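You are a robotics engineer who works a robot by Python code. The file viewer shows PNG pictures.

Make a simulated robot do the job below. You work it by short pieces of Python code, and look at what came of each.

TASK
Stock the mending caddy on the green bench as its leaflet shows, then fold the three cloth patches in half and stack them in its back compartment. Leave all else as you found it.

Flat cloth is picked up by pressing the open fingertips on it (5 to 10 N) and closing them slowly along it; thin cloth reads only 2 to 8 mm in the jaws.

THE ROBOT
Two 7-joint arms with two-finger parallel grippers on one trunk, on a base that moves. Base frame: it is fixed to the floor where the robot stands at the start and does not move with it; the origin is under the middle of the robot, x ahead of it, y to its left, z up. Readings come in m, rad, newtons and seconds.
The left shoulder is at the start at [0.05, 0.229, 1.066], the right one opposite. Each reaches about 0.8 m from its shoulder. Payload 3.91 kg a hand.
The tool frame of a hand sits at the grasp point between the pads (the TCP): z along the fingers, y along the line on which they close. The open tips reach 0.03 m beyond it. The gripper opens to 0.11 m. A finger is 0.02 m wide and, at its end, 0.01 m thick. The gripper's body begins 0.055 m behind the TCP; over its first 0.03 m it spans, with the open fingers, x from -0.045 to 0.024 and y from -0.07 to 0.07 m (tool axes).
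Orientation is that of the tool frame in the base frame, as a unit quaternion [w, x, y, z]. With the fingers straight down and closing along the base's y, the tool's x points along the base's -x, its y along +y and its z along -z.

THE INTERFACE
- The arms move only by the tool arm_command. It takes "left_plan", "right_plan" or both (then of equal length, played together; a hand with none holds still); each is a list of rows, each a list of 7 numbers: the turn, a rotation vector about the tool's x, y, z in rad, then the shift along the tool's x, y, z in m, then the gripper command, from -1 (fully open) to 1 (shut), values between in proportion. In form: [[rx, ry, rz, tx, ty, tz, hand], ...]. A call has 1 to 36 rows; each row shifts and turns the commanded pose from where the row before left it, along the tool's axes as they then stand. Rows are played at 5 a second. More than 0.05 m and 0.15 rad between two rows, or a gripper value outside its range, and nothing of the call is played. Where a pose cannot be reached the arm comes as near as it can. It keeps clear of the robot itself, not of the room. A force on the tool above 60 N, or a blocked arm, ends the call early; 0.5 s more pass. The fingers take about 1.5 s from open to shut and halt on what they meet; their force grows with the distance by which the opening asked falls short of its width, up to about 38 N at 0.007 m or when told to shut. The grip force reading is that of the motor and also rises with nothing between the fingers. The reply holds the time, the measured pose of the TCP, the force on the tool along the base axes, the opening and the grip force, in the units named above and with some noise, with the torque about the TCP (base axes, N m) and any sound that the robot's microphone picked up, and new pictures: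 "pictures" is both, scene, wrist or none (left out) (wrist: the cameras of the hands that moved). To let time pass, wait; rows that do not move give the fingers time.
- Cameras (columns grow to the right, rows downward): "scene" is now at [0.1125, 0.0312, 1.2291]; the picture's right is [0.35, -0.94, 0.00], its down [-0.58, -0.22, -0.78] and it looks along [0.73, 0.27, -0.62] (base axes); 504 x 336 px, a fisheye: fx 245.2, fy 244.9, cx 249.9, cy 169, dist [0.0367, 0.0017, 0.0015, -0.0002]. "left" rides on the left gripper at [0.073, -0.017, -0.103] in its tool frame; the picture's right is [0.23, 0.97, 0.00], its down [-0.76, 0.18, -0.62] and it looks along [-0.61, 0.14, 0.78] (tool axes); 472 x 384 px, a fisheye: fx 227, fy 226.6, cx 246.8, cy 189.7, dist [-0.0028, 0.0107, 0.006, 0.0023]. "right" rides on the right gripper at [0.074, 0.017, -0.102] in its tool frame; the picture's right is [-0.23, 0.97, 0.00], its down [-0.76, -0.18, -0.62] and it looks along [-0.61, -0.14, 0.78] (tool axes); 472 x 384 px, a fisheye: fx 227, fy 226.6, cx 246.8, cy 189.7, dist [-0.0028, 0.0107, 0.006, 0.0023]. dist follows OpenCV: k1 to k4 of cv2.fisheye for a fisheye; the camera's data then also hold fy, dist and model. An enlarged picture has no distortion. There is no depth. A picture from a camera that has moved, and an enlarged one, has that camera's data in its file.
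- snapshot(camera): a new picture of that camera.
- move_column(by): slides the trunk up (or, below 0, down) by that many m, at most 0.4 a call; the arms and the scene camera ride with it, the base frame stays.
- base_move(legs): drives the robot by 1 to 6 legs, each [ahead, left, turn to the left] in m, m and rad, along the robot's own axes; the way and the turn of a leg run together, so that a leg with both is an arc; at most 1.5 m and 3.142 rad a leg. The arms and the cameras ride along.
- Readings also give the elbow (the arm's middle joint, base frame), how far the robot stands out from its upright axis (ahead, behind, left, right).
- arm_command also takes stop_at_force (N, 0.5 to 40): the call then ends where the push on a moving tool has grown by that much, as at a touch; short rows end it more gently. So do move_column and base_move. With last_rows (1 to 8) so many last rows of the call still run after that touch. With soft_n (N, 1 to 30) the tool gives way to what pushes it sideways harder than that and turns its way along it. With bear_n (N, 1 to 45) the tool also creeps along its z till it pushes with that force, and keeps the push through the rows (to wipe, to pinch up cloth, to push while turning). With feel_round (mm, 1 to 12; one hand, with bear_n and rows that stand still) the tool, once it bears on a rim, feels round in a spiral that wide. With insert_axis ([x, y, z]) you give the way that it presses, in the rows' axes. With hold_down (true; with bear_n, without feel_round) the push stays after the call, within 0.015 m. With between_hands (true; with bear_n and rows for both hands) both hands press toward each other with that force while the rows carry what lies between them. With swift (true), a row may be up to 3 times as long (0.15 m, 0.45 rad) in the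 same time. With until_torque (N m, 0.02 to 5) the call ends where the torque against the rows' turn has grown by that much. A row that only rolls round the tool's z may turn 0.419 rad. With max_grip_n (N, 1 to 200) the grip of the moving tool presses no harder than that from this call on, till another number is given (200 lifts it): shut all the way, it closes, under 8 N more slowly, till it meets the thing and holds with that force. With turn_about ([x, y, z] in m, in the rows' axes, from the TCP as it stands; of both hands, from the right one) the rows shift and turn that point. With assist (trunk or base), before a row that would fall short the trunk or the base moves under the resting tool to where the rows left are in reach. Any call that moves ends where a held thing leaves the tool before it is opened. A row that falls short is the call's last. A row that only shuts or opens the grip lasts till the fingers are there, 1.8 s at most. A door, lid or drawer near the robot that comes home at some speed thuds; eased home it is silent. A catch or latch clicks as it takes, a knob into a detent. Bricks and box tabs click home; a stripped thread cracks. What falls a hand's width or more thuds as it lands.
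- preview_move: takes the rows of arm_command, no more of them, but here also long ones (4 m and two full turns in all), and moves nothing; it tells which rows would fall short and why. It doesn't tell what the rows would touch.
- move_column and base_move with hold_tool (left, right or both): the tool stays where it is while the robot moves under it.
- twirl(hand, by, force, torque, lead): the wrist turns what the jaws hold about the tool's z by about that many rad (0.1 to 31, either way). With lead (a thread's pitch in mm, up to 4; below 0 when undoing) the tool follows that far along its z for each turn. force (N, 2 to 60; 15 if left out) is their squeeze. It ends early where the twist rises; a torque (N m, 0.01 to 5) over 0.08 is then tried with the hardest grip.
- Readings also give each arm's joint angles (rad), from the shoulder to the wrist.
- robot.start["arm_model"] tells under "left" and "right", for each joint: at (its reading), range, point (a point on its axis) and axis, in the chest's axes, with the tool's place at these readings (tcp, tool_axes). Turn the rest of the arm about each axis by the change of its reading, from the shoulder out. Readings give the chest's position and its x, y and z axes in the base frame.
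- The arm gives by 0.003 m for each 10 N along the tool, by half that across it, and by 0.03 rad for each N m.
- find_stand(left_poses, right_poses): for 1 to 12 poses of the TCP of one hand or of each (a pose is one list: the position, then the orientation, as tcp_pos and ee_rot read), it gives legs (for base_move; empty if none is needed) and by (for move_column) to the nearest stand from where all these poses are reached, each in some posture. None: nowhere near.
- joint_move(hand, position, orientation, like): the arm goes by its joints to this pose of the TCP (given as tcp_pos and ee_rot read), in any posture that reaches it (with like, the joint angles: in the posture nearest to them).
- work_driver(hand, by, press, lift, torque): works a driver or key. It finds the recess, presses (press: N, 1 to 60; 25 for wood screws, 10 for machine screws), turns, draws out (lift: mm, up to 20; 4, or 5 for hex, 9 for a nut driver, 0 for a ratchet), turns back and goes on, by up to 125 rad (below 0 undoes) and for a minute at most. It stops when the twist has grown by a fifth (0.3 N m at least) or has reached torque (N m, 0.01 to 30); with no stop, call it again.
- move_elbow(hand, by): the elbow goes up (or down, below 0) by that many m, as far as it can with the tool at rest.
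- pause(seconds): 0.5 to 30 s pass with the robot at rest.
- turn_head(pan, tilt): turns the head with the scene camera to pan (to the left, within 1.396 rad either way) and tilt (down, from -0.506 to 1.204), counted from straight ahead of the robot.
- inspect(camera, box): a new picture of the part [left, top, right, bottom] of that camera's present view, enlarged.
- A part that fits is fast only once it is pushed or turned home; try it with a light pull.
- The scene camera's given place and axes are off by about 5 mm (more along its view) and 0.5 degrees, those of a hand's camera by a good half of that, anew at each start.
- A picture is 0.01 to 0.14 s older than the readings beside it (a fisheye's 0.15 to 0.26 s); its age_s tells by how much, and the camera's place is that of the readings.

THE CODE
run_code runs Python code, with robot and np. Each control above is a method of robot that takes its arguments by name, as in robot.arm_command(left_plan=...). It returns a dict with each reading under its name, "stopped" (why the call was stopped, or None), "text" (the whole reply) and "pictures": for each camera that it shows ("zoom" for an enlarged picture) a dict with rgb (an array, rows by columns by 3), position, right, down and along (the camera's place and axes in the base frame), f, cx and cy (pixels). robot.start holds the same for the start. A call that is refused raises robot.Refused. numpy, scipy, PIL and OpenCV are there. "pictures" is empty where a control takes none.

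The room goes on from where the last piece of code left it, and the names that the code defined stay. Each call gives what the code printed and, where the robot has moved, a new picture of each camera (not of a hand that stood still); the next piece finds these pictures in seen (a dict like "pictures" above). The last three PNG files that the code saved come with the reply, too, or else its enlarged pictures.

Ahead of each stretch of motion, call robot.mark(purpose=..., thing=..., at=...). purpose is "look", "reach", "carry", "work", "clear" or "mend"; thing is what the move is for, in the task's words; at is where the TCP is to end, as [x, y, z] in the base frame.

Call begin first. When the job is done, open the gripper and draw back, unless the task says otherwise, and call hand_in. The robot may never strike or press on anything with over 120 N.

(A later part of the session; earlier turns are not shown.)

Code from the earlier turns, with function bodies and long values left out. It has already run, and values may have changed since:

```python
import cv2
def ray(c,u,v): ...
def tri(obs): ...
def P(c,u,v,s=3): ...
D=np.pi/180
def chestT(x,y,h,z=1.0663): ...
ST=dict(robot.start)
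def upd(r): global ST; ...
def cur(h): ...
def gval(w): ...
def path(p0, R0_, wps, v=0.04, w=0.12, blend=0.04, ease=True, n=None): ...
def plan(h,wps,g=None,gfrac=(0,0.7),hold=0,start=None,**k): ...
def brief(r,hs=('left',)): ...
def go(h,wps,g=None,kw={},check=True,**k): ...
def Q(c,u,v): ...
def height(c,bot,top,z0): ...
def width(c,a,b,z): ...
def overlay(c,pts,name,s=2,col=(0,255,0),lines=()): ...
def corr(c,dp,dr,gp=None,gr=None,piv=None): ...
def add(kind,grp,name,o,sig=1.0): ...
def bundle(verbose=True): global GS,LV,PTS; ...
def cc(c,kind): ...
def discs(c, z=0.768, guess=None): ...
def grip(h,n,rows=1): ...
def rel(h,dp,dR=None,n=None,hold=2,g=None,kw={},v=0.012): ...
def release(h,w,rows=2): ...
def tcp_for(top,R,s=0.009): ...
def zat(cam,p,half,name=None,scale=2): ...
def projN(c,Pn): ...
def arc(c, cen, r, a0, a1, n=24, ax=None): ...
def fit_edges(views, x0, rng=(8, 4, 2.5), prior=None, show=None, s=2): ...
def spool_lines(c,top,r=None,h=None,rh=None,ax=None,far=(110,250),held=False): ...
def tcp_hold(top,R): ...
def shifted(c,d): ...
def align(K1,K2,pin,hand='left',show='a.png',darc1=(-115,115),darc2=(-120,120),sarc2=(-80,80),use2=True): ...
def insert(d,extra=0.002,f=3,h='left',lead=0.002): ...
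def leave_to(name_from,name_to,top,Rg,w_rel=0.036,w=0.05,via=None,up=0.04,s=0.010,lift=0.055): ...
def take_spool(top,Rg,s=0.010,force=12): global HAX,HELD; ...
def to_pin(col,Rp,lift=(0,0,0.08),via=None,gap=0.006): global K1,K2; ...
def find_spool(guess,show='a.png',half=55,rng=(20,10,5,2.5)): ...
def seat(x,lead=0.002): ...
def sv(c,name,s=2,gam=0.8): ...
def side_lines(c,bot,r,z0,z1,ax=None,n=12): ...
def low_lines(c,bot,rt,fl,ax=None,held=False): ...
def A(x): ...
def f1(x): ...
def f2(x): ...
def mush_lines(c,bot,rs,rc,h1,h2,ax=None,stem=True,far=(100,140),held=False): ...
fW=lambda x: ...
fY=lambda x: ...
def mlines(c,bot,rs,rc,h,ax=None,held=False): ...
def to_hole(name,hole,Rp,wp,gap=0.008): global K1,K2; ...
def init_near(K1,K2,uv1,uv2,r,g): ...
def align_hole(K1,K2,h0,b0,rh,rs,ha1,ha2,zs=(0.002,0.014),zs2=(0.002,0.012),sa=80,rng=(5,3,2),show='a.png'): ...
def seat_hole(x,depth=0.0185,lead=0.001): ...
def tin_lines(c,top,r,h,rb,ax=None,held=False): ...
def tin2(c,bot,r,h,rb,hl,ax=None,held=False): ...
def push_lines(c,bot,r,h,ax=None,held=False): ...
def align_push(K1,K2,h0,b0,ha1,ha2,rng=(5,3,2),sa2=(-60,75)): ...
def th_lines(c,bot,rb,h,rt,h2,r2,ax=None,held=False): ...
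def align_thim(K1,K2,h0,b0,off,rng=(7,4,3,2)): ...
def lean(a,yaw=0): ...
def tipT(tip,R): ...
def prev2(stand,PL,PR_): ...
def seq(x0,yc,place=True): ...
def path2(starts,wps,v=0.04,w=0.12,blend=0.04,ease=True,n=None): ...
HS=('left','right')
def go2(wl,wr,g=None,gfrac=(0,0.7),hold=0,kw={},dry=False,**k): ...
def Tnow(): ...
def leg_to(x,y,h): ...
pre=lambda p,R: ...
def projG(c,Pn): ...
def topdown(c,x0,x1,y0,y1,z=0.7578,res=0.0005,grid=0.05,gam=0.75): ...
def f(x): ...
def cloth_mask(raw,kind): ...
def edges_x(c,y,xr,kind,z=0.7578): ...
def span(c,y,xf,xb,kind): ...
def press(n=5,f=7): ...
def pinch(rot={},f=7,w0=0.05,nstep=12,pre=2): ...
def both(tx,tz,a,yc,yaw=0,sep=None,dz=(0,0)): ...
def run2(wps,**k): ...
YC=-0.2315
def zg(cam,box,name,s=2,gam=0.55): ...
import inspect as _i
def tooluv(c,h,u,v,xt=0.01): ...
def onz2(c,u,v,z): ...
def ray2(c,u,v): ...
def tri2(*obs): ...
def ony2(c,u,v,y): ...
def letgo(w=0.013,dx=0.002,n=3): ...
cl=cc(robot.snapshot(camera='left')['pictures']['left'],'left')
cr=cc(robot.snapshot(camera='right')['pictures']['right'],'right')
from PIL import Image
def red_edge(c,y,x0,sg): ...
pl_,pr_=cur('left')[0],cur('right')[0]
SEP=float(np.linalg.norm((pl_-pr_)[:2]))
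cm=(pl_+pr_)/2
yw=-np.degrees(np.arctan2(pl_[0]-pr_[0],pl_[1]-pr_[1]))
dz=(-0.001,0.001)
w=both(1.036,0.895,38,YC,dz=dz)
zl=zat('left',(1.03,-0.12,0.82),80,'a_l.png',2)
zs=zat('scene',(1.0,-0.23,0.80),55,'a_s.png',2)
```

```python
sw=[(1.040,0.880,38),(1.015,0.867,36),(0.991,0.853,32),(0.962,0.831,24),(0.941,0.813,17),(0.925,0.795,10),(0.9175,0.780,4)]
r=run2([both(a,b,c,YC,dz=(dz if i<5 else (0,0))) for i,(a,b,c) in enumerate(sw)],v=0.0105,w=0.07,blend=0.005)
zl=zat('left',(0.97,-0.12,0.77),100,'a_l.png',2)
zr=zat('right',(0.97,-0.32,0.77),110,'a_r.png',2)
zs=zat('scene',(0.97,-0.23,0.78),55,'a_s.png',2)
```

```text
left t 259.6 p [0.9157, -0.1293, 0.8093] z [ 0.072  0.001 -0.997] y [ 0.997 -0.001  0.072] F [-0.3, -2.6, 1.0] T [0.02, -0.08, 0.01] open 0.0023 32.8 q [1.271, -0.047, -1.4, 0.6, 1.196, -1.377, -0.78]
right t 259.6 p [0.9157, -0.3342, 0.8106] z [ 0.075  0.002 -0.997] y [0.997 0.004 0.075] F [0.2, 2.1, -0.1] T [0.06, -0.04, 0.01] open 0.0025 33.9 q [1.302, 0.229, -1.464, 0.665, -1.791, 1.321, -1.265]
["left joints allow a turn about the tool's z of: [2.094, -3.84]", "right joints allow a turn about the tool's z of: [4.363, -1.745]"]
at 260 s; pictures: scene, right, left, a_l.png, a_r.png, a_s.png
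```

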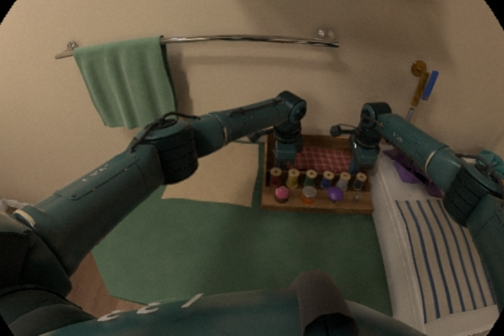

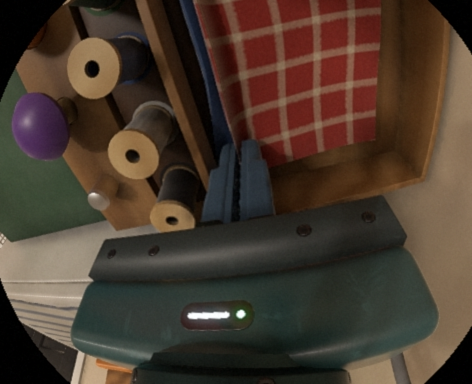

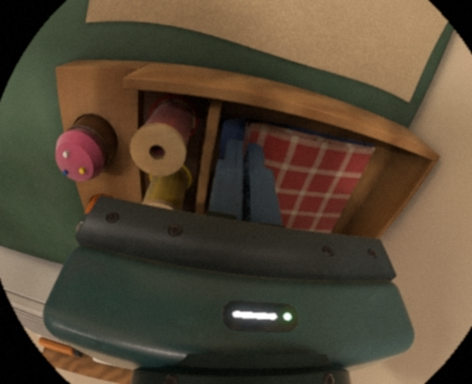

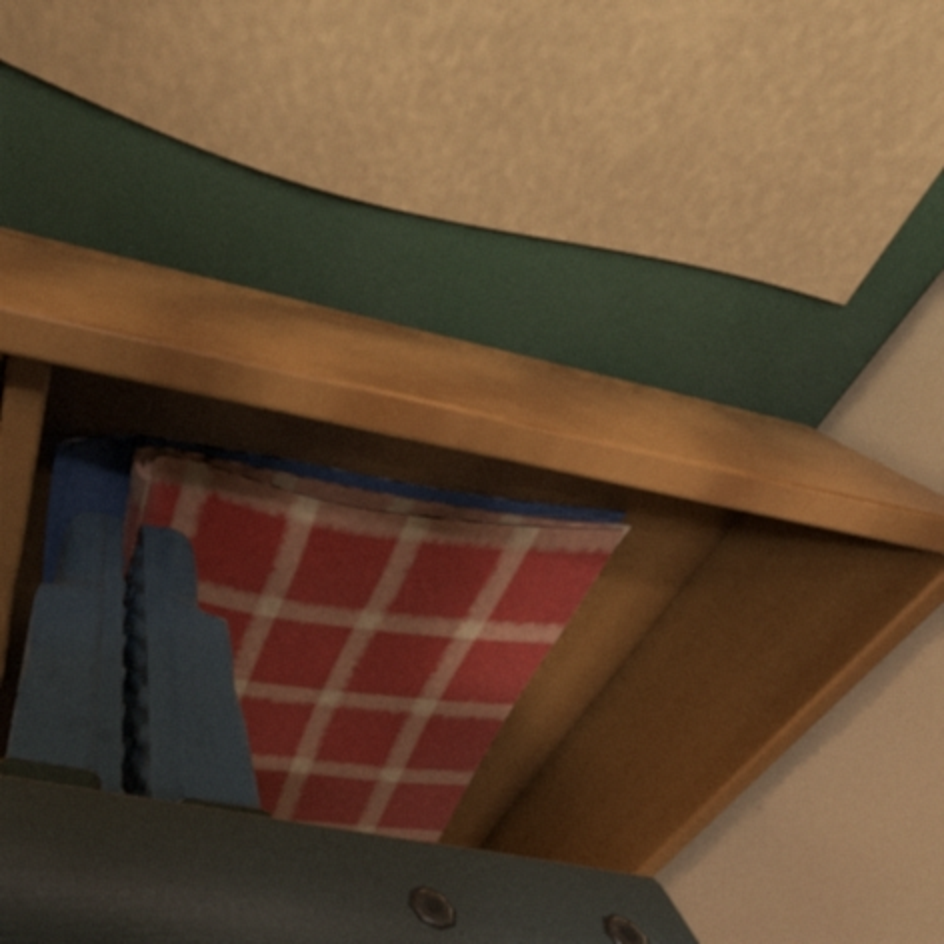

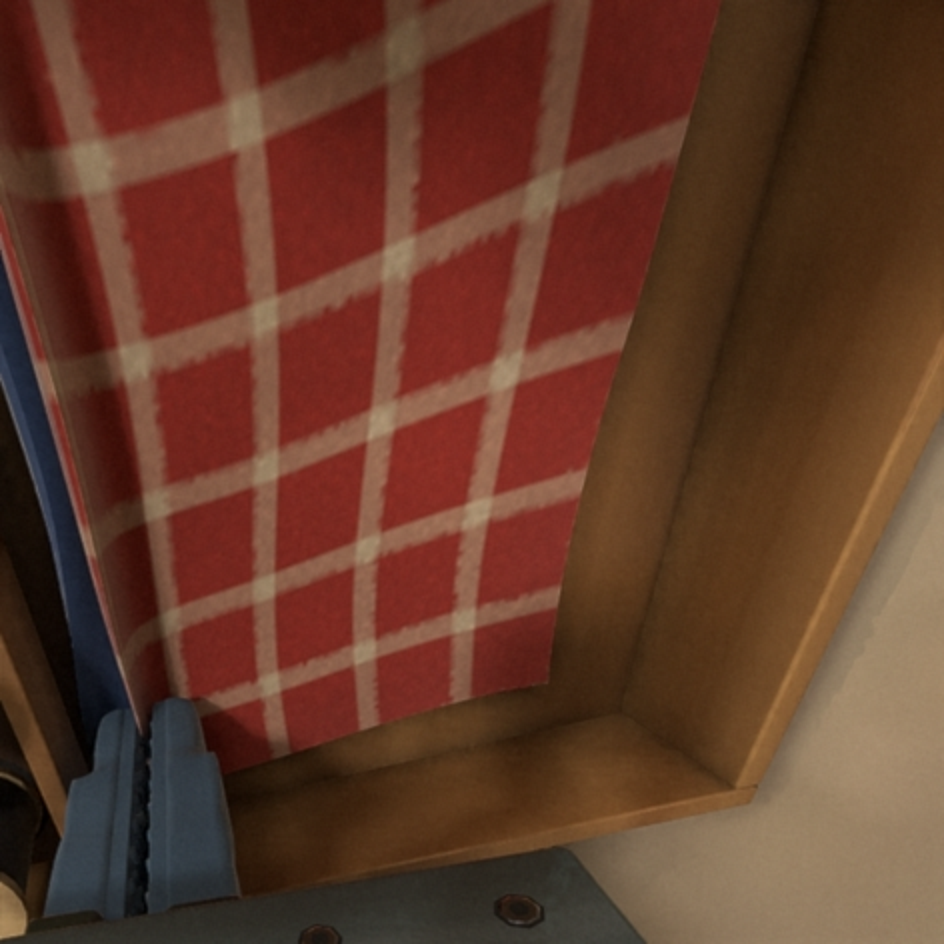

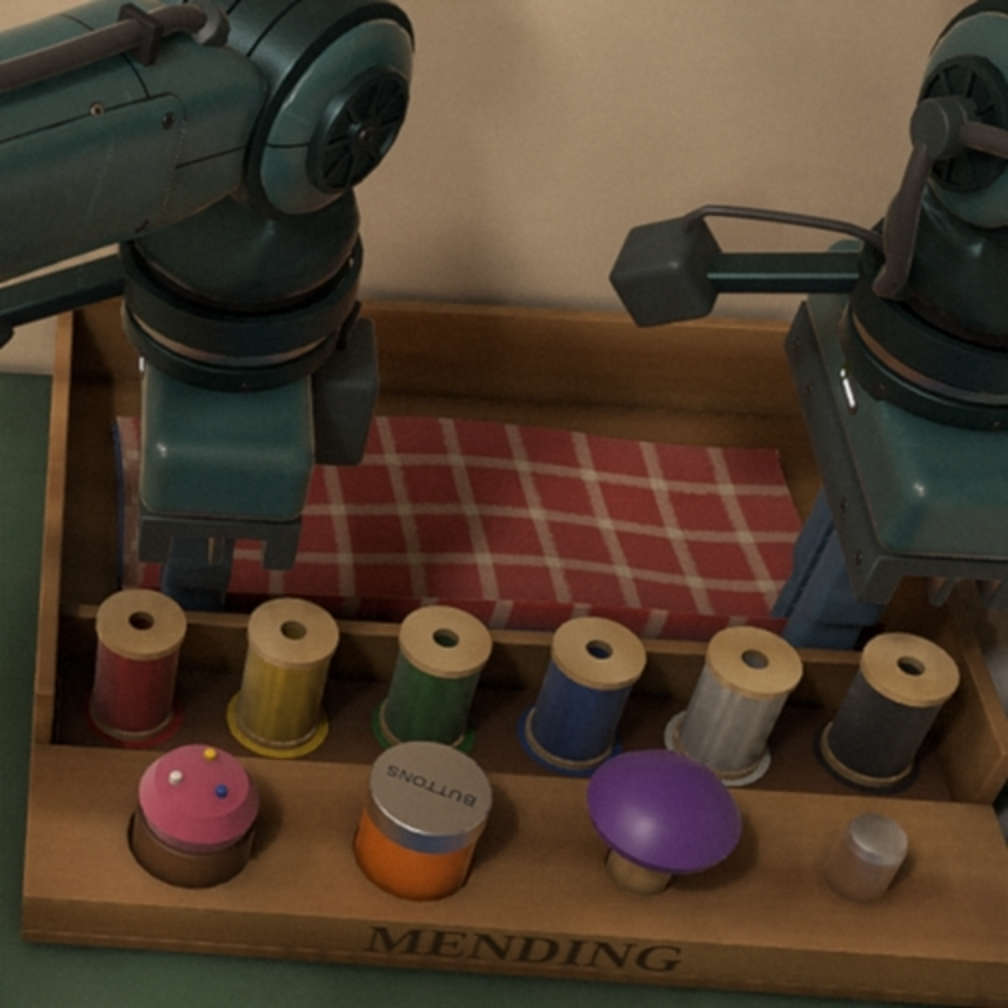

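```python
w=both(0.905,0.875,4,YC)
robot.mark(purpose='clear',thing='red cloth patch',at=[float(a) for a in w[0][0]])
letgo()
r=run2([both(0.92,0.825,4,YC),w],v=0.018)
zl=zat('left',(0.97,-0.14,0.77),90,'a_l.png',2)
zr=zat('right',(0.97,-0.30,0.77),100,'a_r.png',2)
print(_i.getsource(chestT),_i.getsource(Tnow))
```

```text
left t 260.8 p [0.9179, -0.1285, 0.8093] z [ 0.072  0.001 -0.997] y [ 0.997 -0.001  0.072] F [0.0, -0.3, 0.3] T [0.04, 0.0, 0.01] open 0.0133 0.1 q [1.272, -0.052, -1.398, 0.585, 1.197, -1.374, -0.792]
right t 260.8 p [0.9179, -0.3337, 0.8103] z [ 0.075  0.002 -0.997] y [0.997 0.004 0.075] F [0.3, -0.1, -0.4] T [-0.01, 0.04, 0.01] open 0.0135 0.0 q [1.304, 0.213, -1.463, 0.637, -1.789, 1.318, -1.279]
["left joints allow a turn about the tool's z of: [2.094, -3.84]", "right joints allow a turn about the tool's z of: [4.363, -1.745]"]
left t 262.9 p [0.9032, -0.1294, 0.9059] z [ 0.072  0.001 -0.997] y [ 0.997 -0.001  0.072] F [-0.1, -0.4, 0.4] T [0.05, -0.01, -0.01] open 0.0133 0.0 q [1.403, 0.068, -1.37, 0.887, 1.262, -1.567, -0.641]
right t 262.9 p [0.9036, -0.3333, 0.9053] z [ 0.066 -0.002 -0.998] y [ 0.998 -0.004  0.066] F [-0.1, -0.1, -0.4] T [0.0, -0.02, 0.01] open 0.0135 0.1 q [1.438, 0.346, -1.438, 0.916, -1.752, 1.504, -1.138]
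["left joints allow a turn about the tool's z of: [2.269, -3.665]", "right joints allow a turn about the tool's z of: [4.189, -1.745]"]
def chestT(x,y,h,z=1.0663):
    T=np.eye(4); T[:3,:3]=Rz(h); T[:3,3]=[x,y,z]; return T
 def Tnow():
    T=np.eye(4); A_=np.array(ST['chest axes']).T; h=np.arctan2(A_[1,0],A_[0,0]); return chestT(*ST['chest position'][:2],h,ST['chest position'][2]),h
at 263 s; pictures: scene, right, left, a_l.png, a_r.png
```

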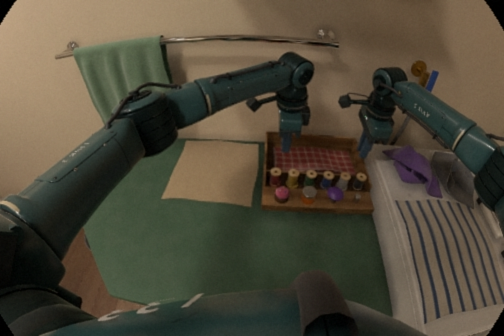

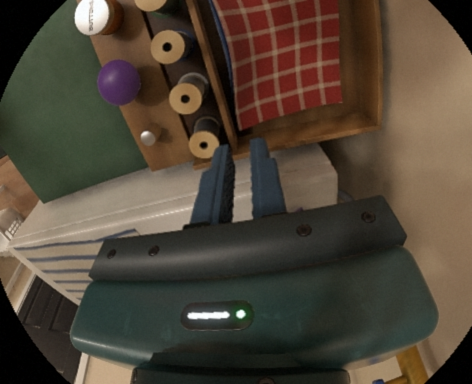

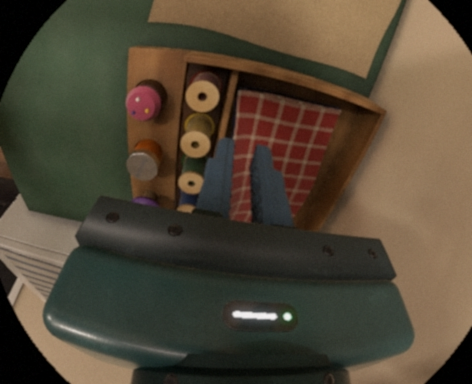

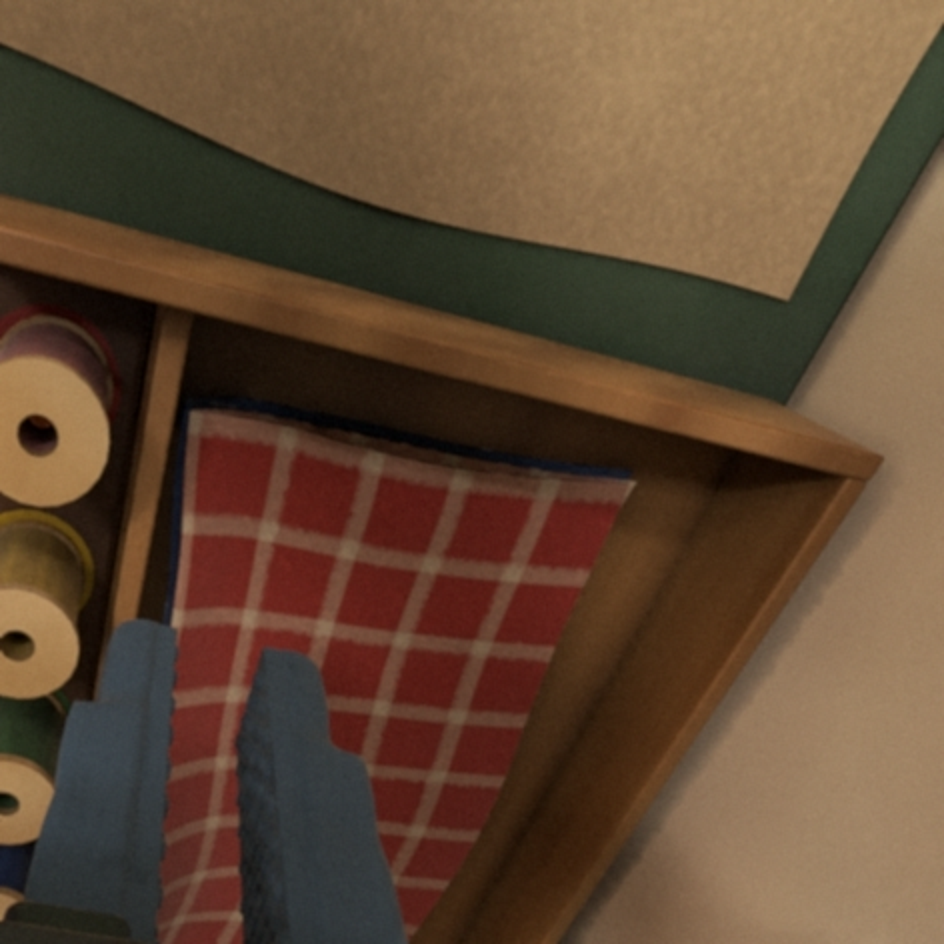

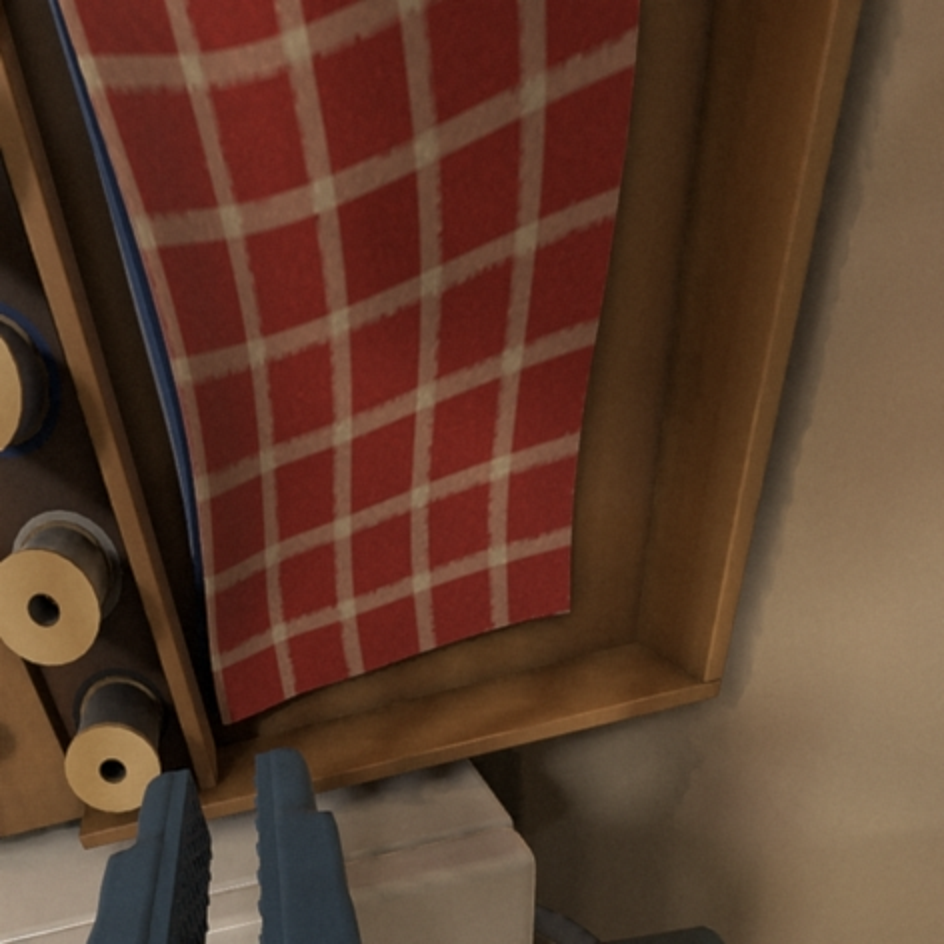

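```python
SEP=0.195
pick=[both(0.90,0.875,0,0.064),both(0.926,0.85,0,0.064),both(0.926,0.757,0,0.064),both(0.926,0.87,0,0.064),both(0.90,0.955,5,0.03)]
place=[both(0.92,0.958,25,-0.15),both(0.96,0.958,33,YC),both(1.015,0.925,38,YC),both(1.04,0.88,38,YC),both(0.962,0.831,24,YC),both(0.9175,0.782,4,YC),both(0.91,0.875,4,YC)]
def tst(stand,ws):
    t=prev2(stand,[w[0] for w in ws],[w[1] for w in ws]); return 'OK' if 'every row is in reach' in t else t[:260].replace('\n',' | ')
c0=ST['chest position']; h0=Tnow()[1]; print(c0,h0/D)
for st in [(c0[0],c0[1],h0,c0[2]),(c0[0],c0[1],h0,1.08),(c0[0],c0[1],h0,1.04),(0.325,-0.08,0*D,1.10),(0.325,-0.05,0*D,1.10),(0.325,-0.05,0*D,1.138),(0.325,-0.03,-2*D,1.10),(0.33,-0.06,2*D,1.08),(0.33,0,2*D,1.08),(0.325,0.02,3*D,1.138)]:
    print(np.round([st[0],st[1],st[2]/D,st[3]],3),'\n  pick',tst(st,pick),'\n  place',tst(st,place))
```

```text
[0.3098, -0.0798, 1.1365] -7.851356064465808
[ 0.31  -0.08  -7.851  1.136] 
  pick right hand would fall short: row 1, 2, 3, 4, 5 (row 1: joint 2 at its end (1 is at the shoulder); short by 0.061 m and 0.017 rad; no clear posture reaches the last pose from here; it does with the base 0.071 m ahead and 0.071 to the left and the trunk moved by 
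  place OK
[ 0.31  -0.08  -7.851  1.08 ] 
  pick right hand would fall short: row 1, 2, 3, 4, 5 (row 1: joint 2 at its end (1 is at the shoulder); short by 0.058 m and 0.017 rad; no clear posture reaches the last pose from here; it does with the base 0.071 m ahead and 0.071 to the left and the trunk moved by 
  place OK
[ 0.31  -0.08  -7.851  1.04 ] 
  pick right hand would fall short: row 1, 2, 3, 4, 5 (row 1: joint 2 at its end (1 is at the shoulder); short by 0.062 m and 0.017 rad; no clear posture reaches the last pose from here; it does with the base 0.2 m ahead and 0.0 to the left; with assist the robot loo 
  place OK
[ 0.325 -0.08   0.     1.1  ] 
  pick right hand would fall short: row 2, 3, 4 (row 2: joint 2 at its end (1 is at the shoulder); short by 0.008 m and 0.0 rad; the last pose is in reach with the trunk moved by -0.15 m; with assist the robot looks for a place from which the rows are in reach) 
  place OK
[ 0.325 -0.05   0.     1.1  ] 
  pick right hand would fall short: row 3 (row 3: the arm is stretched; short by 0.017 m and 0.0 rad; the last pose is in reach with the trunk moved by -0.05 m; with assist the robot looks for a place from which the rows are in reach) 
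  place left hand would fall short: row 4, 6 (row 4: joint 2 at its end (1 is at the shoulder); short by 0.01 m and 0.0 rad; another posture of the arm reaches the last pose; with assist the robot looks for a place from which the rows are in reach)
[ 0.325 -0.05   0.     1.138] 
  pick right hand would fall short: row 3, 4 (row 3: joint 2, 4 at its end (1 is at the shoulder); short by 0.055 m and 0.0 rad; the last pose is in reach with the trunk moved by -0.1 m; with assist the robot looks for a place from which the rows are in reach) 
  place left hand would fall short: row 4, 6, 7 (row 4: joint 2 at its end (1 is at the shoulder); short by 0.018 m and 0.0 rad; another posture of the arm reaches the last pose; with assist the robot looks for a place from which the rows are in reach)
[ 0.325 -0.03  -2.     1.1  ] 
  pick right hand would fall short: row 3 (row 3: the arm is stretched; short by 0.017 m and 0.0 rad; the last pose is in reach with the trunk moved by -0.05 m; with assist the robot looks for a place from which the rows are in reach) 
  place left hand would fall short: row 4, 6, 7 (row 4: joint 2 at its end (1 is at the shoulder); short by 0.018 m and 0.0 rad; another posture of the arm reaches the last pose; with assist the robot looks for a place from which the rows are in reach)
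[ 0.33 -0.06  2.    1.08] 
  pick OK 
  place left hand would fall short: row 4, 6 (row 4: joint 2 at its end (1 is at the shoulder); short by 0.008 m and 0.0 rad; another posture of the arm reaches the last pose; with assist the robot looks for a place from which the rows are in reach)
[0.33 0.   2.   1.08] 
  pick OK 
  place left hand would fall short: row 3, 4, 5, 6, 7 (row 3: joint 2 at its end (1 is at the shoulder); short by 0.061 m and 0.07 rad; no clear posture reaches the last pose from here; it does with the base 0.1 m ahead and 0.0 to the left; with assist the robot looks
[0.325 0.02  3.    1.138] 
  pick OK 
  place left hand would fall short: row 2, 3, 4, 5, 6, 7 (row 2: joint 2 at its end (1 is at the shoulder); short by 0.027 m and 0.035 rad; no clear posture reaches the last pose from here; it does with the base 0.071 m ahead and -0.071 to the left; with assist the ro
at 263 s; pictures: scene
```

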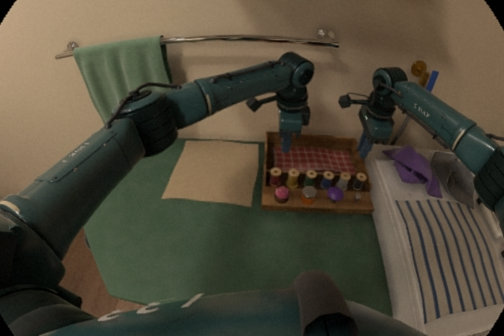

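```python
print({k:v for k,v in ST.items() if 'stands' in k or 'trunk' in k or 'robot' in k or 'elbow' in k})
for x in (0.32,0.33):
  for y in (-0.095,-0.075):
    for h in (0,2.5,5):
      for z in (1.05,1.08):
        st=(x,y,h*D,z); a=tst(st,pick); b=tst(st,place)
        import re
        f=lambda t: 'OK' if t=='OK' else t[:4]+' '+str(re.findall(r'row [0-9, ]+ \(',t))+str(re.findall(r'short by ([0-9.]+)',t))
        print(x,y,h,z,f(a),'|',f(b))
```

```text
{'left_elbow': [0.6949, 0.1, 1.089], 'right_elbow': [0.6102, -0.439, 1.1], 'trunk travel left (down, up)': [-0.356, 0.147], 'robot x, y, heading': [0.3118, -0.0809, -0.141], 'stands out': [0.68, 0.3, 0.3, 0.38]}
0.32 -0.095 0 1.05 righ ['row 2, 3, 4 (']['0.026'] | OK
0.32 -0.095 0 1.08 righ ['row 2, 3, 4 (']['0.024'] | OK
0.32 -0.095 2.5 1.05 righ ['row 2, 3, 4 (']['0.01'] | OK
0.32 -0.095 2.5 1.08 righ ['row 2, 3, 4 (']['0.009'] | OK
0.32 -0.095 5 1.05 OK | left ['row 4, 6 (']['0.017']
0.32 -0.095 5 1.08 righ ['row 3 (']['0.023'] | left ['row 4, 6 (']['0.016']
0.32 -0.075 0 1.05 righ ['row 2, 3, 4 (']['0.011'] | OK
0.32 -0.075 0 1.08 righ ['row 2, 3, 4 (']['0.011'] | OK
0.32 -0.075 2.5 1.05 OK | left ['row 4, 6 (']['0.014']
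0.32 -0.075 2.5 1.08 righ ['row 3 (']['0.032'] | left ['row 4, 6 (']['0.014']
0.32 -0.075 5 1.05 OK | left ['row 4, 5, 6, 7 (']['0.044']
0.32 -0.075 5 1.08 OK | left ['row 4, 5, 6, 7 (']['0.042']
0.33 -0.095 0 1.05 righ ['row 2, 3, 4 (']['0.011'] | OK
0.33 -0.095 0 1.08 righ ['row 2, 3, 4 (']['0.011'] | OK
0.33 -0.095 2.5 1.05 OK | OK
0.33 -0.095 2.5 1.08 righ ['row 3 (']['0.035'] | OK
0.33 -0.095 5 1.05 OK | OK
0.33 -0.095 5 1.08 OK | OK
0.33 -0.075 0 1.05 OK | OK
0.33 -0.075 0 1.08 righ ['row 3 (']['0.024'] | OK
0.33 -0.075 2.5 1.05 OK | OK
0.33 -0.075 2.5 1.08 OK | OK
0.33 -0.075 5 1.05 OK | left ['row 4, 6, 7 (']['0.023']
0.33 -0.075 5 1.08 OK | left ['row 4, 6, 7 (']['0.022']
at 263 s; pictures: scene
```

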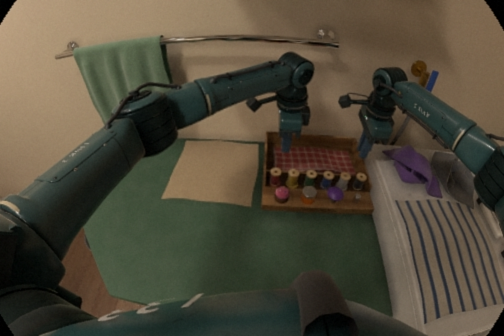

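```python
a,_,_,_=topdown(cl,-0.05,0.75,-0.55,0.45,z=0.10,res=0.0015,grid=0.1,gam=0.6); b,_,_,_=topdown(cr,-0.05,0.75,-0.55,0.45,z=0.10,res=0.0015,grid=0.1,gam=0.6)
Image.fromarray(np.hstack([a,b])).save('td.png')
print(robot.start['text'][:3000] if 'text' in robot.start else robot.start.keys())
```

```text
time_s: 0.0
left_tcp_pos: [0.4443, 0.3351, 0.9507]
left_ee_rot: [0.003, -0.003, 1.0, 0.002]
left_wrist_force: [0.0, 0.0, 0.0]
left_torque: [0.0, 0.0, 0.0]
left_opening: 0.11
left_grasp_force: 0.0
left_joint angles: [-0.656, 2.225, 0.576, 1.784, 2.035, -1.297, 0.545]
left_elbow: [0.1839, 0.4679, 1.2119]
right_tcp_pos: [0.4112, -0.0539, 0.9565]
right_ee_rot: [0.002, -0.002, 1.0, 0.002]
right_wrist_force: [0.0, 0.0, 0.0]
right_torque: [0.0, 0.0, 0.0]
right_opening: 0.11
right_grasp_force: 0.1
right_joint angles: [1.628, 0.429, -1.382, 1.808, -1.471, 1.761, -1.752]
right_elbow: [0.3389, -0.34, 1.0869]
trunk travel left (down, up): [-0.286, 0.217]
robot x, y, heading: [-0.0011, -0.0021, -0.001]
stands out: [0.49, 0.3, 0.54, 0.4]
chest position: [-0.0001, 0.0002, 1.0663]
chest axes: [[1.0, 0.0, 0.0], [0.0, 1.0, 0.0], [0.0, 0.0, 1.0]]
head pan, tilt: [0.358, 0.67]
at 263 s; pictures: td.png
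```

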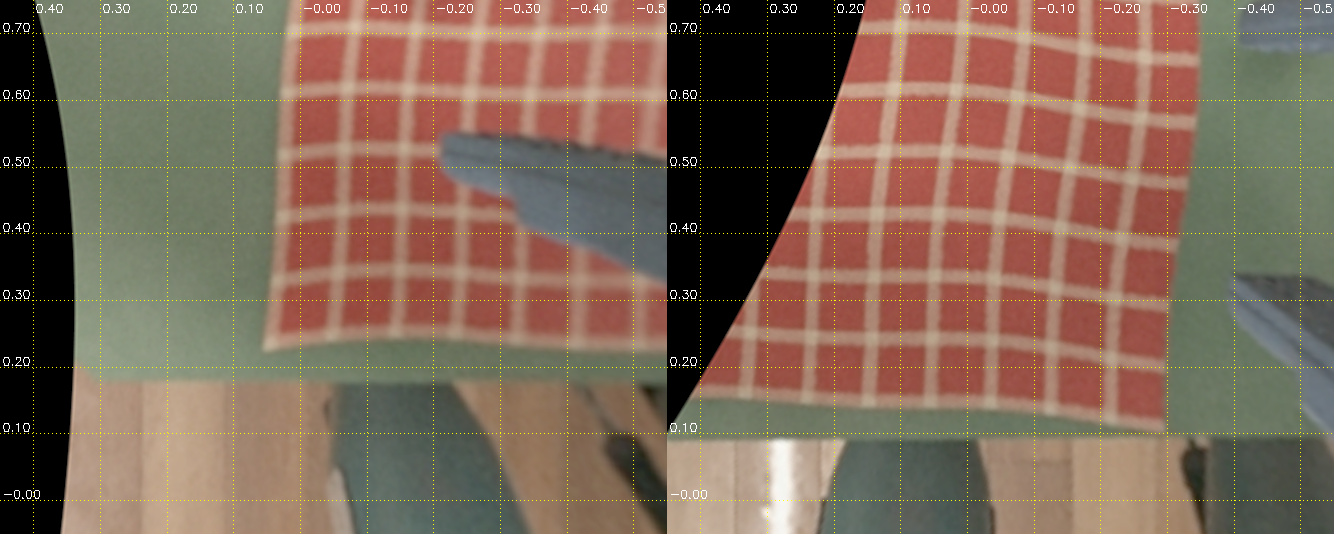

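```python
def up(im,s=2.5,g=0.6): return cv2.resize((255*(im/255.)**g).astype('uint8'),None,fx=s,fy=s,interpolation=cv2.INTER_CUBIC)
Image.fromarray(np.hstack([up(cr['rgb'][:,:200]),up(cl['rgb'][:,:200])])).save('td.png')
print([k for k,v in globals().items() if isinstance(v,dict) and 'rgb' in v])
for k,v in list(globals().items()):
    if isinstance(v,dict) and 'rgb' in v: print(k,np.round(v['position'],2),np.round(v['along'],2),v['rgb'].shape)
print(robot.start['pictures'].keys())
Image.fromarray(np.hstack([up(robot.start['pictures'][h]['rgb'],1.5) for h in HS])).save('st.png')
```

```text
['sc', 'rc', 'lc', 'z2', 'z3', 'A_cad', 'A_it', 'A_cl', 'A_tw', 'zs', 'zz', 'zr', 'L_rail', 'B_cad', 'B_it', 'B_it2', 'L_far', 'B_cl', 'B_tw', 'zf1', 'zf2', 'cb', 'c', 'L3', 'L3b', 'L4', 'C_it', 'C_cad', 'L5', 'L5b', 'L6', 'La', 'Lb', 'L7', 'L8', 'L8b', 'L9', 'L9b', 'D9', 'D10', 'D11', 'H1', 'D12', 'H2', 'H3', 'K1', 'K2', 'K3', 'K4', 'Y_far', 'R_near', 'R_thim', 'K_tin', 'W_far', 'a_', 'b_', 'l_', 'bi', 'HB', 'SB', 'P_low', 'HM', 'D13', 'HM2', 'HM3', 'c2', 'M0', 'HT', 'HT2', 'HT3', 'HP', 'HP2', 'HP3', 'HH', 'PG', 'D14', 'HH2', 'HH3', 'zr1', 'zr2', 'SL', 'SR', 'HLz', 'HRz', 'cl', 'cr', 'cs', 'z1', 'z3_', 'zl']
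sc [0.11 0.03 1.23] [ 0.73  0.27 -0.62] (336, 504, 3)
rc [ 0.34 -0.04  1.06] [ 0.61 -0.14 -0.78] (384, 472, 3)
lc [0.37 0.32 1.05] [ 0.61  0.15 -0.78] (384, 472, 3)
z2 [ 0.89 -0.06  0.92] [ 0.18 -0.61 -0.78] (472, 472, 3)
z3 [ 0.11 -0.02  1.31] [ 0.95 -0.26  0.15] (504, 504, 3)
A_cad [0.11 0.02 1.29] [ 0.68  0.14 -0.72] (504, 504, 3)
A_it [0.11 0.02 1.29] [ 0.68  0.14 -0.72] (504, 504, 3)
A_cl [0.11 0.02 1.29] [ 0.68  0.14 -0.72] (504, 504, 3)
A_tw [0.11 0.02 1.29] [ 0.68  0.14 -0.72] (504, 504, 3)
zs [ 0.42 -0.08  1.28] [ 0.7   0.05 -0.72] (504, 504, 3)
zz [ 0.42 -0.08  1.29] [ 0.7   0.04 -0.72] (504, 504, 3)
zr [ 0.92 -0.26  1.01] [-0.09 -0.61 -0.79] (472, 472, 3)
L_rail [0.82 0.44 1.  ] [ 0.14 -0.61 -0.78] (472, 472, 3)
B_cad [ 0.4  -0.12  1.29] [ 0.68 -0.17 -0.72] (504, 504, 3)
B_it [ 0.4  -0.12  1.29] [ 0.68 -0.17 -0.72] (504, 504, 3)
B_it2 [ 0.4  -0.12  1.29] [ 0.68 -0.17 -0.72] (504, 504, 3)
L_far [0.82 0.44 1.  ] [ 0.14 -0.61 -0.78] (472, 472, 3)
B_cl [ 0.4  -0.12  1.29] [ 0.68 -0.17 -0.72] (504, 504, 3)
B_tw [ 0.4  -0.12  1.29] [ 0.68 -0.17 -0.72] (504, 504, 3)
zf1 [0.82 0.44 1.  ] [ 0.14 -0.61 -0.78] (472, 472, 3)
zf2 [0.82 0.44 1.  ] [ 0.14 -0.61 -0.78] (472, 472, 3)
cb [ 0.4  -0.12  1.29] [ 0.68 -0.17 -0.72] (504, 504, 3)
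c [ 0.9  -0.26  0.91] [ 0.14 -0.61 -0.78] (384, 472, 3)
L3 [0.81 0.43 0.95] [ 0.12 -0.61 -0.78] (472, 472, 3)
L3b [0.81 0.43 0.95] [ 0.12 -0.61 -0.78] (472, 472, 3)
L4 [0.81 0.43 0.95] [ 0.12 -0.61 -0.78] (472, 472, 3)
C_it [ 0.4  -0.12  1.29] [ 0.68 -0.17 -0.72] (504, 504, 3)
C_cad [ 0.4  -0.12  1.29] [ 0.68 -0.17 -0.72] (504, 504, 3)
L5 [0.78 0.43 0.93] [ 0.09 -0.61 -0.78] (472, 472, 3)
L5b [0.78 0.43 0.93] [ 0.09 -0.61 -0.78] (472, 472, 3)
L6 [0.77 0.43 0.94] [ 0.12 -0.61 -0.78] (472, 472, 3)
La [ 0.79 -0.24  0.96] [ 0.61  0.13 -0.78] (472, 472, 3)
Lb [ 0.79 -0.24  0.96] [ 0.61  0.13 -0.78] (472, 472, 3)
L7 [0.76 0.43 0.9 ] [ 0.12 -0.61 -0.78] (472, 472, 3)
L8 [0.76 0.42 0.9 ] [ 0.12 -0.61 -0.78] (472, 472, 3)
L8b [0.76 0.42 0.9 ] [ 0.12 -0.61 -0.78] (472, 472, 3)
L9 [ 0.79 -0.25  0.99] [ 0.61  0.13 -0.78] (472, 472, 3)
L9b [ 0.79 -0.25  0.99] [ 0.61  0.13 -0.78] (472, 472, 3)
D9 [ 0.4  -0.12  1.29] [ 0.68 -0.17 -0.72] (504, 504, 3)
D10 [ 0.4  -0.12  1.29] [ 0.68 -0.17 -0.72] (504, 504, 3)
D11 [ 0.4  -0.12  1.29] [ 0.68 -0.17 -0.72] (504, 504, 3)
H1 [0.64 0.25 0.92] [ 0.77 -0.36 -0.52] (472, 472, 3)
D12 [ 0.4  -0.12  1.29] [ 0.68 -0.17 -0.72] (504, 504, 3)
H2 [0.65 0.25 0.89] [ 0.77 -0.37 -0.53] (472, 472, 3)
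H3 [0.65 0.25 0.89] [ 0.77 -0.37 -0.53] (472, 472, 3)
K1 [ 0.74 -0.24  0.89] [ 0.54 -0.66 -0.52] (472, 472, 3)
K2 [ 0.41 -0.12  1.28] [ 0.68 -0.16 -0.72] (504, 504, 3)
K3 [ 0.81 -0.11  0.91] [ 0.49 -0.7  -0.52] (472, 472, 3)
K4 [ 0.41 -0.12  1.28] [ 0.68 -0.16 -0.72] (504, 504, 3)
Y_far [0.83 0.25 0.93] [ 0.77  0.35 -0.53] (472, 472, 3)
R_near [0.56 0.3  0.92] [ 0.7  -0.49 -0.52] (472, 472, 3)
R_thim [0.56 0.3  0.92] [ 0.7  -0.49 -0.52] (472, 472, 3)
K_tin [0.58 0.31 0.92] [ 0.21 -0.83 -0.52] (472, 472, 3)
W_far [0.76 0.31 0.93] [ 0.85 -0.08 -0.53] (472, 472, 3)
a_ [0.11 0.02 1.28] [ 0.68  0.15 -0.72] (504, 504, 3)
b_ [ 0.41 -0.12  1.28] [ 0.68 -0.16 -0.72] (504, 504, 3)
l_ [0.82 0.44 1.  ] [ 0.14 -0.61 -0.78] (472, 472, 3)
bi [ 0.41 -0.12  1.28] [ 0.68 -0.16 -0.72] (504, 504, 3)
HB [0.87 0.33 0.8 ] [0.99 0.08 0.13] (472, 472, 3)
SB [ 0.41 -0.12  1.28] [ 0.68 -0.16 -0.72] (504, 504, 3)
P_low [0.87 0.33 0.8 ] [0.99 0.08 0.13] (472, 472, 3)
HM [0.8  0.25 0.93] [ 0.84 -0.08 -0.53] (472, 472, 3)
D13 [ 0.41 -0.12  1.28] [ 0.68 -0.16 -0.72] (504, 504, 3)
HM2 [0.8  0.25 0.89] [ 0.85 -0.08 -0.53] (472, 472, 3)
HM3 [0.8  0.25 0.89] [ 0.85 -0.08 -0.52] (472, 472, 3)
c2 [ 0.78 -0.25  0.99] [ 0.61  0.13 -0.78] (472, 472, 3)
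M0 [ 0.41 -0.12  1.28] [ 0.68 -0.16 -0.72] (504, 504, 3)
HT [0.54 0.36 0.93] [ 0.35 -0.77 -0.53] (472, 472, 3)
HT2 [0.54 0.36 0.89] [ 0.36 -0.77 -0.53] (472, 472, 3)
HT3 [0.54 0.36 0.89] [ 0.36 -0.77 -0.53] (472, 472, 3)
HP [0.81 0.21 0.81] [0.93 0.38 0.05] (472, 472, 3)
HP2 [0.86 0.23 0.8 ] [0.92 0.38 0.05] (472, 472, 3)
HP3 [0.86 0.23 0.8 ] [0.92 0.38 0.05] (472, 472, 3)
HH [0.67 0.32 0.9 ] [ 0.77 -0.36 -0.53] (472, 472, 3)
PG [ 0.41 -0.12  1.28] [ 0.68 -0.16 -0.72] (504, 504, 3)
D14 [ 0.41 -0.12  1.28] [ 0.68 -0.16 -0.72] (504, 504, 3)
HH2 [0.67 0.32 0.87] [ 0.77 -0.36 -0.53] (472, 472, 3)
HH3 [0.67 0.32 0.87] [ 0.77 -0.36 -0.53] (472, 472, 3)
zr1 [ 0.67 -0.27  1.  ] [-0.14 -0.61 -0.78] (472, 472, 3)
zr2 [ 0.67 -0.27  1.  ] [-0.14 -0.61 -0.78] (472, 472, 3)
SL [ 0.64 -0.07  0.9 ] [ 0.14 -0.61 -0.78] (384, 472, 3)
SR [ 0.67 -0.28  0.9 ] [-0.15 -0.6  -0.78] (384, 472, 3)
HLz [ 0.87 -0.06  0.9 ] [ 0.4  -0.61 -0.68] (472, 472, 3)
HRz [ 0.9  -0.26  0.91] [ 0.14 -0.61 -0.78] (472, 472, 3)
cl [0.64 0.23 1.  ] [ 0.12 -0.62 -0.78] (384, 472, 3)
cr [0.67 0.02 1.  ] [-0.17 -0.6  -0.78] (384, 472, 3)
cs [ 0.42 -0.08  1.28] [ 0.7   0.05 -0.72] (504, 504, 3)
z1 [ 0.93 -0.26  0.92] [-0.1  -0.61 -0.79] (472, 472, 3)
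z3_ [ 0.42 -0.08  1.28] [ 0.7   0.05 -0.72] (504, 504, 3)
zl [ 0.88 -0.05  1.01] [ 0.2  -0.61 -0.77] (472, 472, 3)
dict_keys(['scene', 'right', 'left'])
at 263 s; pictures: td.png, st.png
```

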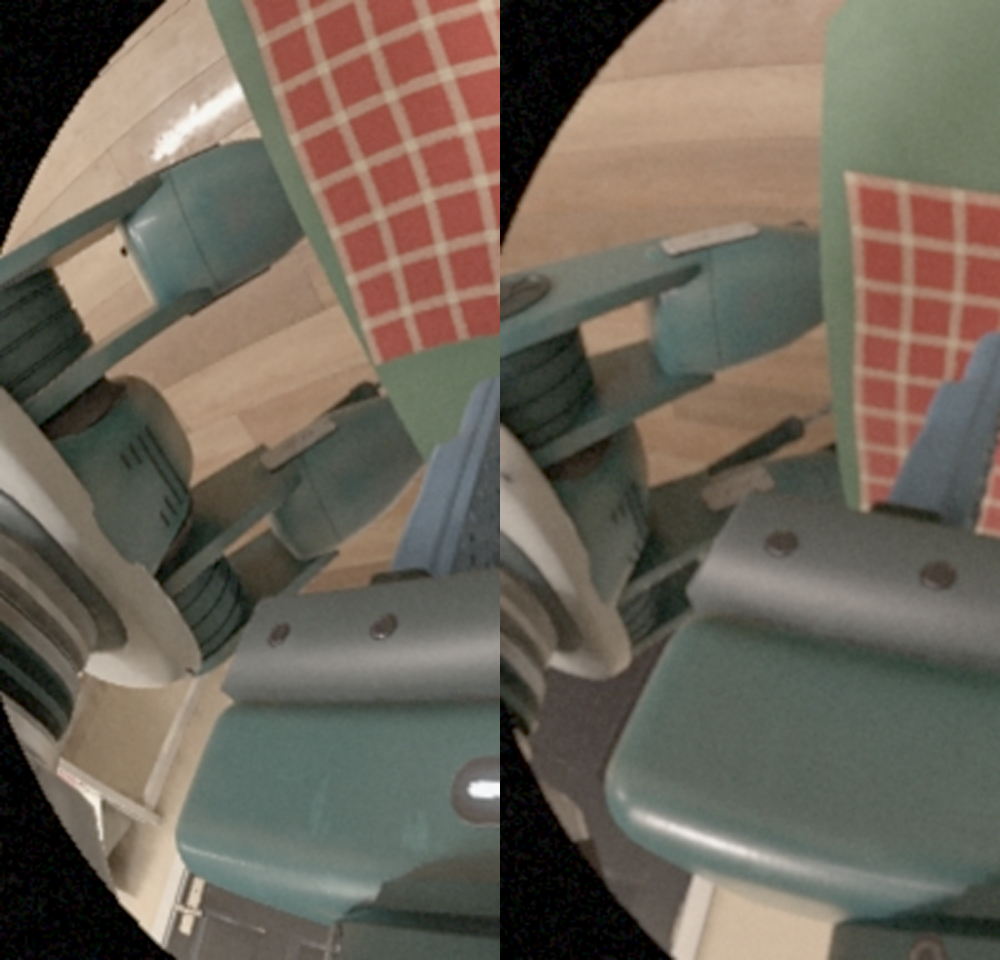

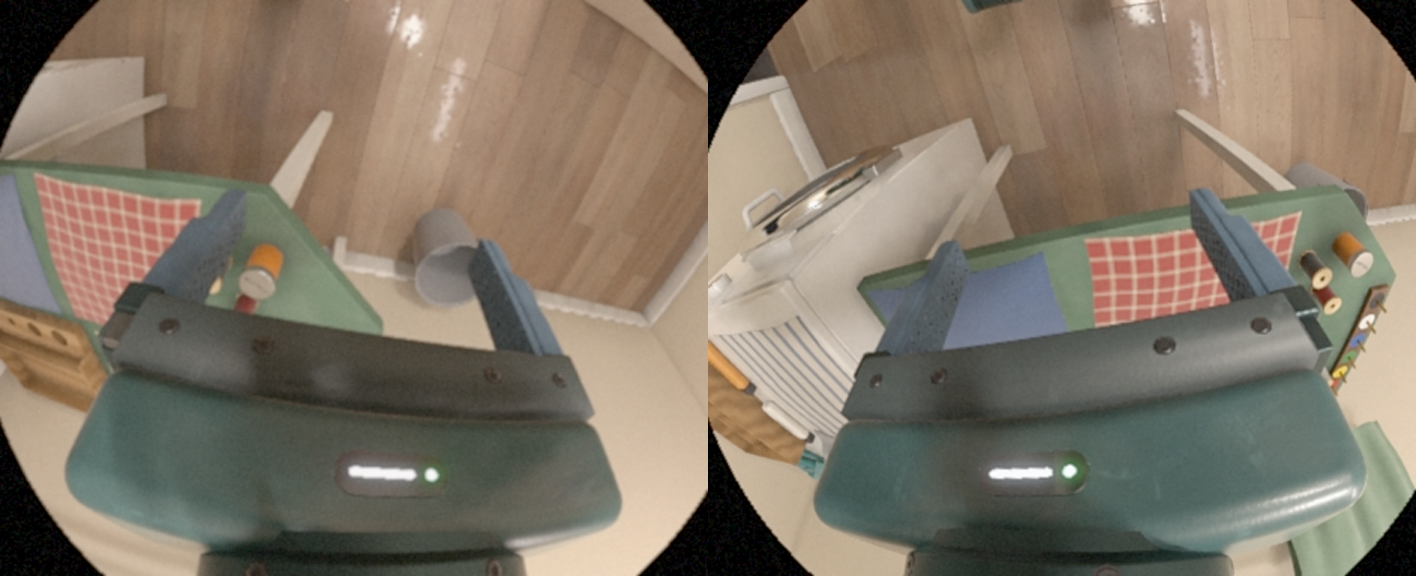

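```python
def T2(a,b):
    return tri((cr,a[0]/2.5,a[1]/2.5),(cl,(b[0]-500)/2.5,b[1]/2.5))
try:
    for n,a,b in [('tag R thigh',(298,442),(738,487)),('vent',(150,475),(625,515)),('waist tip',(195,668),(628,665)),('L thigh inner corner',(212,298),(714,378)),('L thigh top corner',(128,212),(655,310)),('waist notch',(100,520),(578,545))]:
        print(n,T2(a,b))
except Exception as e: print('ERR',e)
```

```text
ERR tri() takes 1 positional argument but 2 were given
at 263 s; pictures: none, as the robot has not moved
```

```python
def T2(a,b):
    p,e=tri([P(cr,a[0],a[1],2.5),P(cl,b[0]-500,b[1],2.5)]); return np.round(p,3),e
for n,a,b in [('tag R thigh',(298,442),(738,487)),('vent',(150,475),(625,515)),('waist tip',(195,668),(628,665)),('L thigh inner corner',(212,298),(714,378)),('L thigh top corner',(128,212),(655,310)),('waist notch',(100,520),(578,545)),('hip drum',(85,335),(592,380))]:
    print(n,T2(a,b))
def onplane(c,u,v,ax,val,s=2.5):
    _,uu,vv=P(c,u,v,s); d=ray(c,uu,vv); o=np.array(c['position']); return np.round(o+d*(val-o[ax])/d[ax],3)
print('pelvis front',[onplane(cr,u,v,1,-0.09) for u,v in [(190,450),(190,500),(155,570),(130,378)]])
print('waist front',[onplane(cr,u,v,1,-0.09) for u,v in [(100,520),(150,570),(60,450)]])
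```

```text
tag R thigh (array([ 0.322, -0.154,  0.631]), [array([ 0.4, -0.4]), array([-0.5,  0.2])])
vent (array([ 0.298, -0.078,  0.762]), [array([ 0.9, -1. ]), array([-0.9,  0.7])])
waist tip (array([ 0.281, -0.202,  0.835]), [array([ 1.3, -2.1]), array([-1.4,  1.6])])
L thigh inner corner (array([ 0.358, -0.001,  0.668]), [array([ 1.1, -0.9]), array([-1.1,  0.5])])
L thigh top corner (array([0.361, 0.082, 0.714]), [array([-1.4,  0.9]), array([ 1.4, -0.5])])
waist notch (array([ 0.277, -0.076,  0.805]), [array([ 1.3, -1.5]), array([-1.3,  1.1])])
hip drum (array([0.288, 0.03 , 0.734]), [array([ 0.8, -0.7]), array([-0.9,  0.5])])
pelvis front [array([ 0.297, -0.09 ,  0.719]), array([ 0.369, -0.09 ,  0.798]), array([ 0.389, -0.09 ,  0.86 ]), array([-0.513, -0.09 ,  0.126])]
waist front [array([ 0.22 , -0.09 ,  0.781]), array([ 0.382, -0.09 ,  0.859]), array([-0.387, -0.09 ,  0.452])]
at 263 s; pictures: none, as the robot has not moved
```

```python
robot.mark(purpose='reach',thing='beige cloth patch',at=[0.926,0.16,0.7925])
leg=leg_to(0.33,-0.08,2.5*D); print(leg)
r=upd(robot.base_move(legs=[leg],hold_tool='both')); brief(r,HS); print(r['chest position'],Tnow()[1]/D)
if not r['stopped']:
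    r=upd(robot.move_column(by=1.052-r['chest position'][2],hold_tool='both')); brief(r,HS); print(r['chest position'],Tnow()[1]/D,r['left_elbow'],r['right_elbow'])
```

```text
[0.02021479492000931, 0.0007442146305593389, 0.18066524537121076]
left t 265.1 p [0.903, -0.1305, 0.9055] z [ 0.068  0.006 -0.998] y [0.998 0.001 0.068] F [-0.2, -0.4, 0.2] T [0.06, -0.02, 0.01] open 0.0133 0.1 q [1.417, -0.239, -1.363, 0.621, 1.234, -1.545, -0.768]
right t 265.1 p [0.9029, -0.3346, 0.9048] z [ 0.069 -0.004 -0.998] y [ 0.998 -0.007  0.069] F [0.4, 0.1, -0.7] T [-0.03, 0.05, 0.0] open 0.0135 0.2 q [1.395, 0.747, -1.421, 1.34, -1.747, 1.517, -0.937]
[0.3297, -0.0804, 1.1366] 2.4014485227450533
left t 267.0 p [0.9029, -0.1301, 0.9059] z [ 0.068  0.003 -0.998] y [0.998 0.004 0.068] F [-0.2, -0.1, 0.1] T [0.01, -0.02, 0.0] open 0.0133 0.0 q [1.564, -0.244, -1.299, 0.62, 1.29, -1.679, -0.77]
right t 267.0 p [0.9028, -0.3344, 0.906] z [ 0.069 -0.004 -0.998] y [ 0.998 -0.004  0.069] F [0.2, -0.1, -0.4] T [0.0, 0.03, 0.01] open 0.0135 0.0 q [1.541, 0.744, -1.377, 1.34, -1.677, 1.681, -0.941]
[0.3298, -0.0803, 1.0515] 2.4128977682684125 [0.6701, 0.069, 1.054] [0.639, -0.492, 1.0481]
at 267 s; pictures: scene
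```

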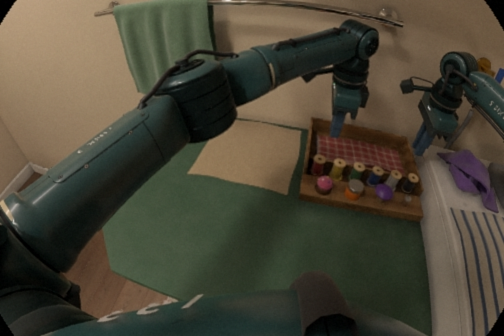

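```python
w=both(0.912,0.865,0,0.062,sep=0.195)
r=run2([w],g=gval(0.05),v=0.03,hold=1)
cl=cc(robot.snapshot(camera='left')['pictures']['left'],'left'); cr=cc(robot.snapshot(camera='right')['pictures']['right'],'right')
il,rawl,xs,ys=topdown(cl,0.77,1.08,-0.09,0.22); ir,rawr,_,_=topdown(cr,0.77,1.08,-0.09,0.22)
Image.fromarray(np.hstack([il,ir])).save('td.png')
```

```text
left t 269.9 p [0.9127, 0.1586, 0.8947] z [-0.001  0.001 -1.   ] y [ 1.    -0.003 -0.001] F [0.2, -0.7, -0.1] T [0.08, 0.02, 0.01] open 0.0483 0.0 q [1.456, 0.475, -1.218, 1.08, 1.333, -1.785, -1.054]
right t 269.9 p [0.9128, -0.0362, 0.8941] z [ 0.006 -0.003 -1.   ] y [ 1.    -0.007  0.006] F [0.0, -0.5, -0.3] T [0.05, 0.0, 0.01] open 0.0485 0.0 q [1.58, -0.112, -1.422, 0.667, -1.686, 1.667, -0.749]
["left joints allow a turn about the tool's z of: [1.92, -4.189]", "right joints allow a turn about the tool's z of: [3.665, -2.094]"]
at 270 s; pictures: scene, right, left, td.png
```

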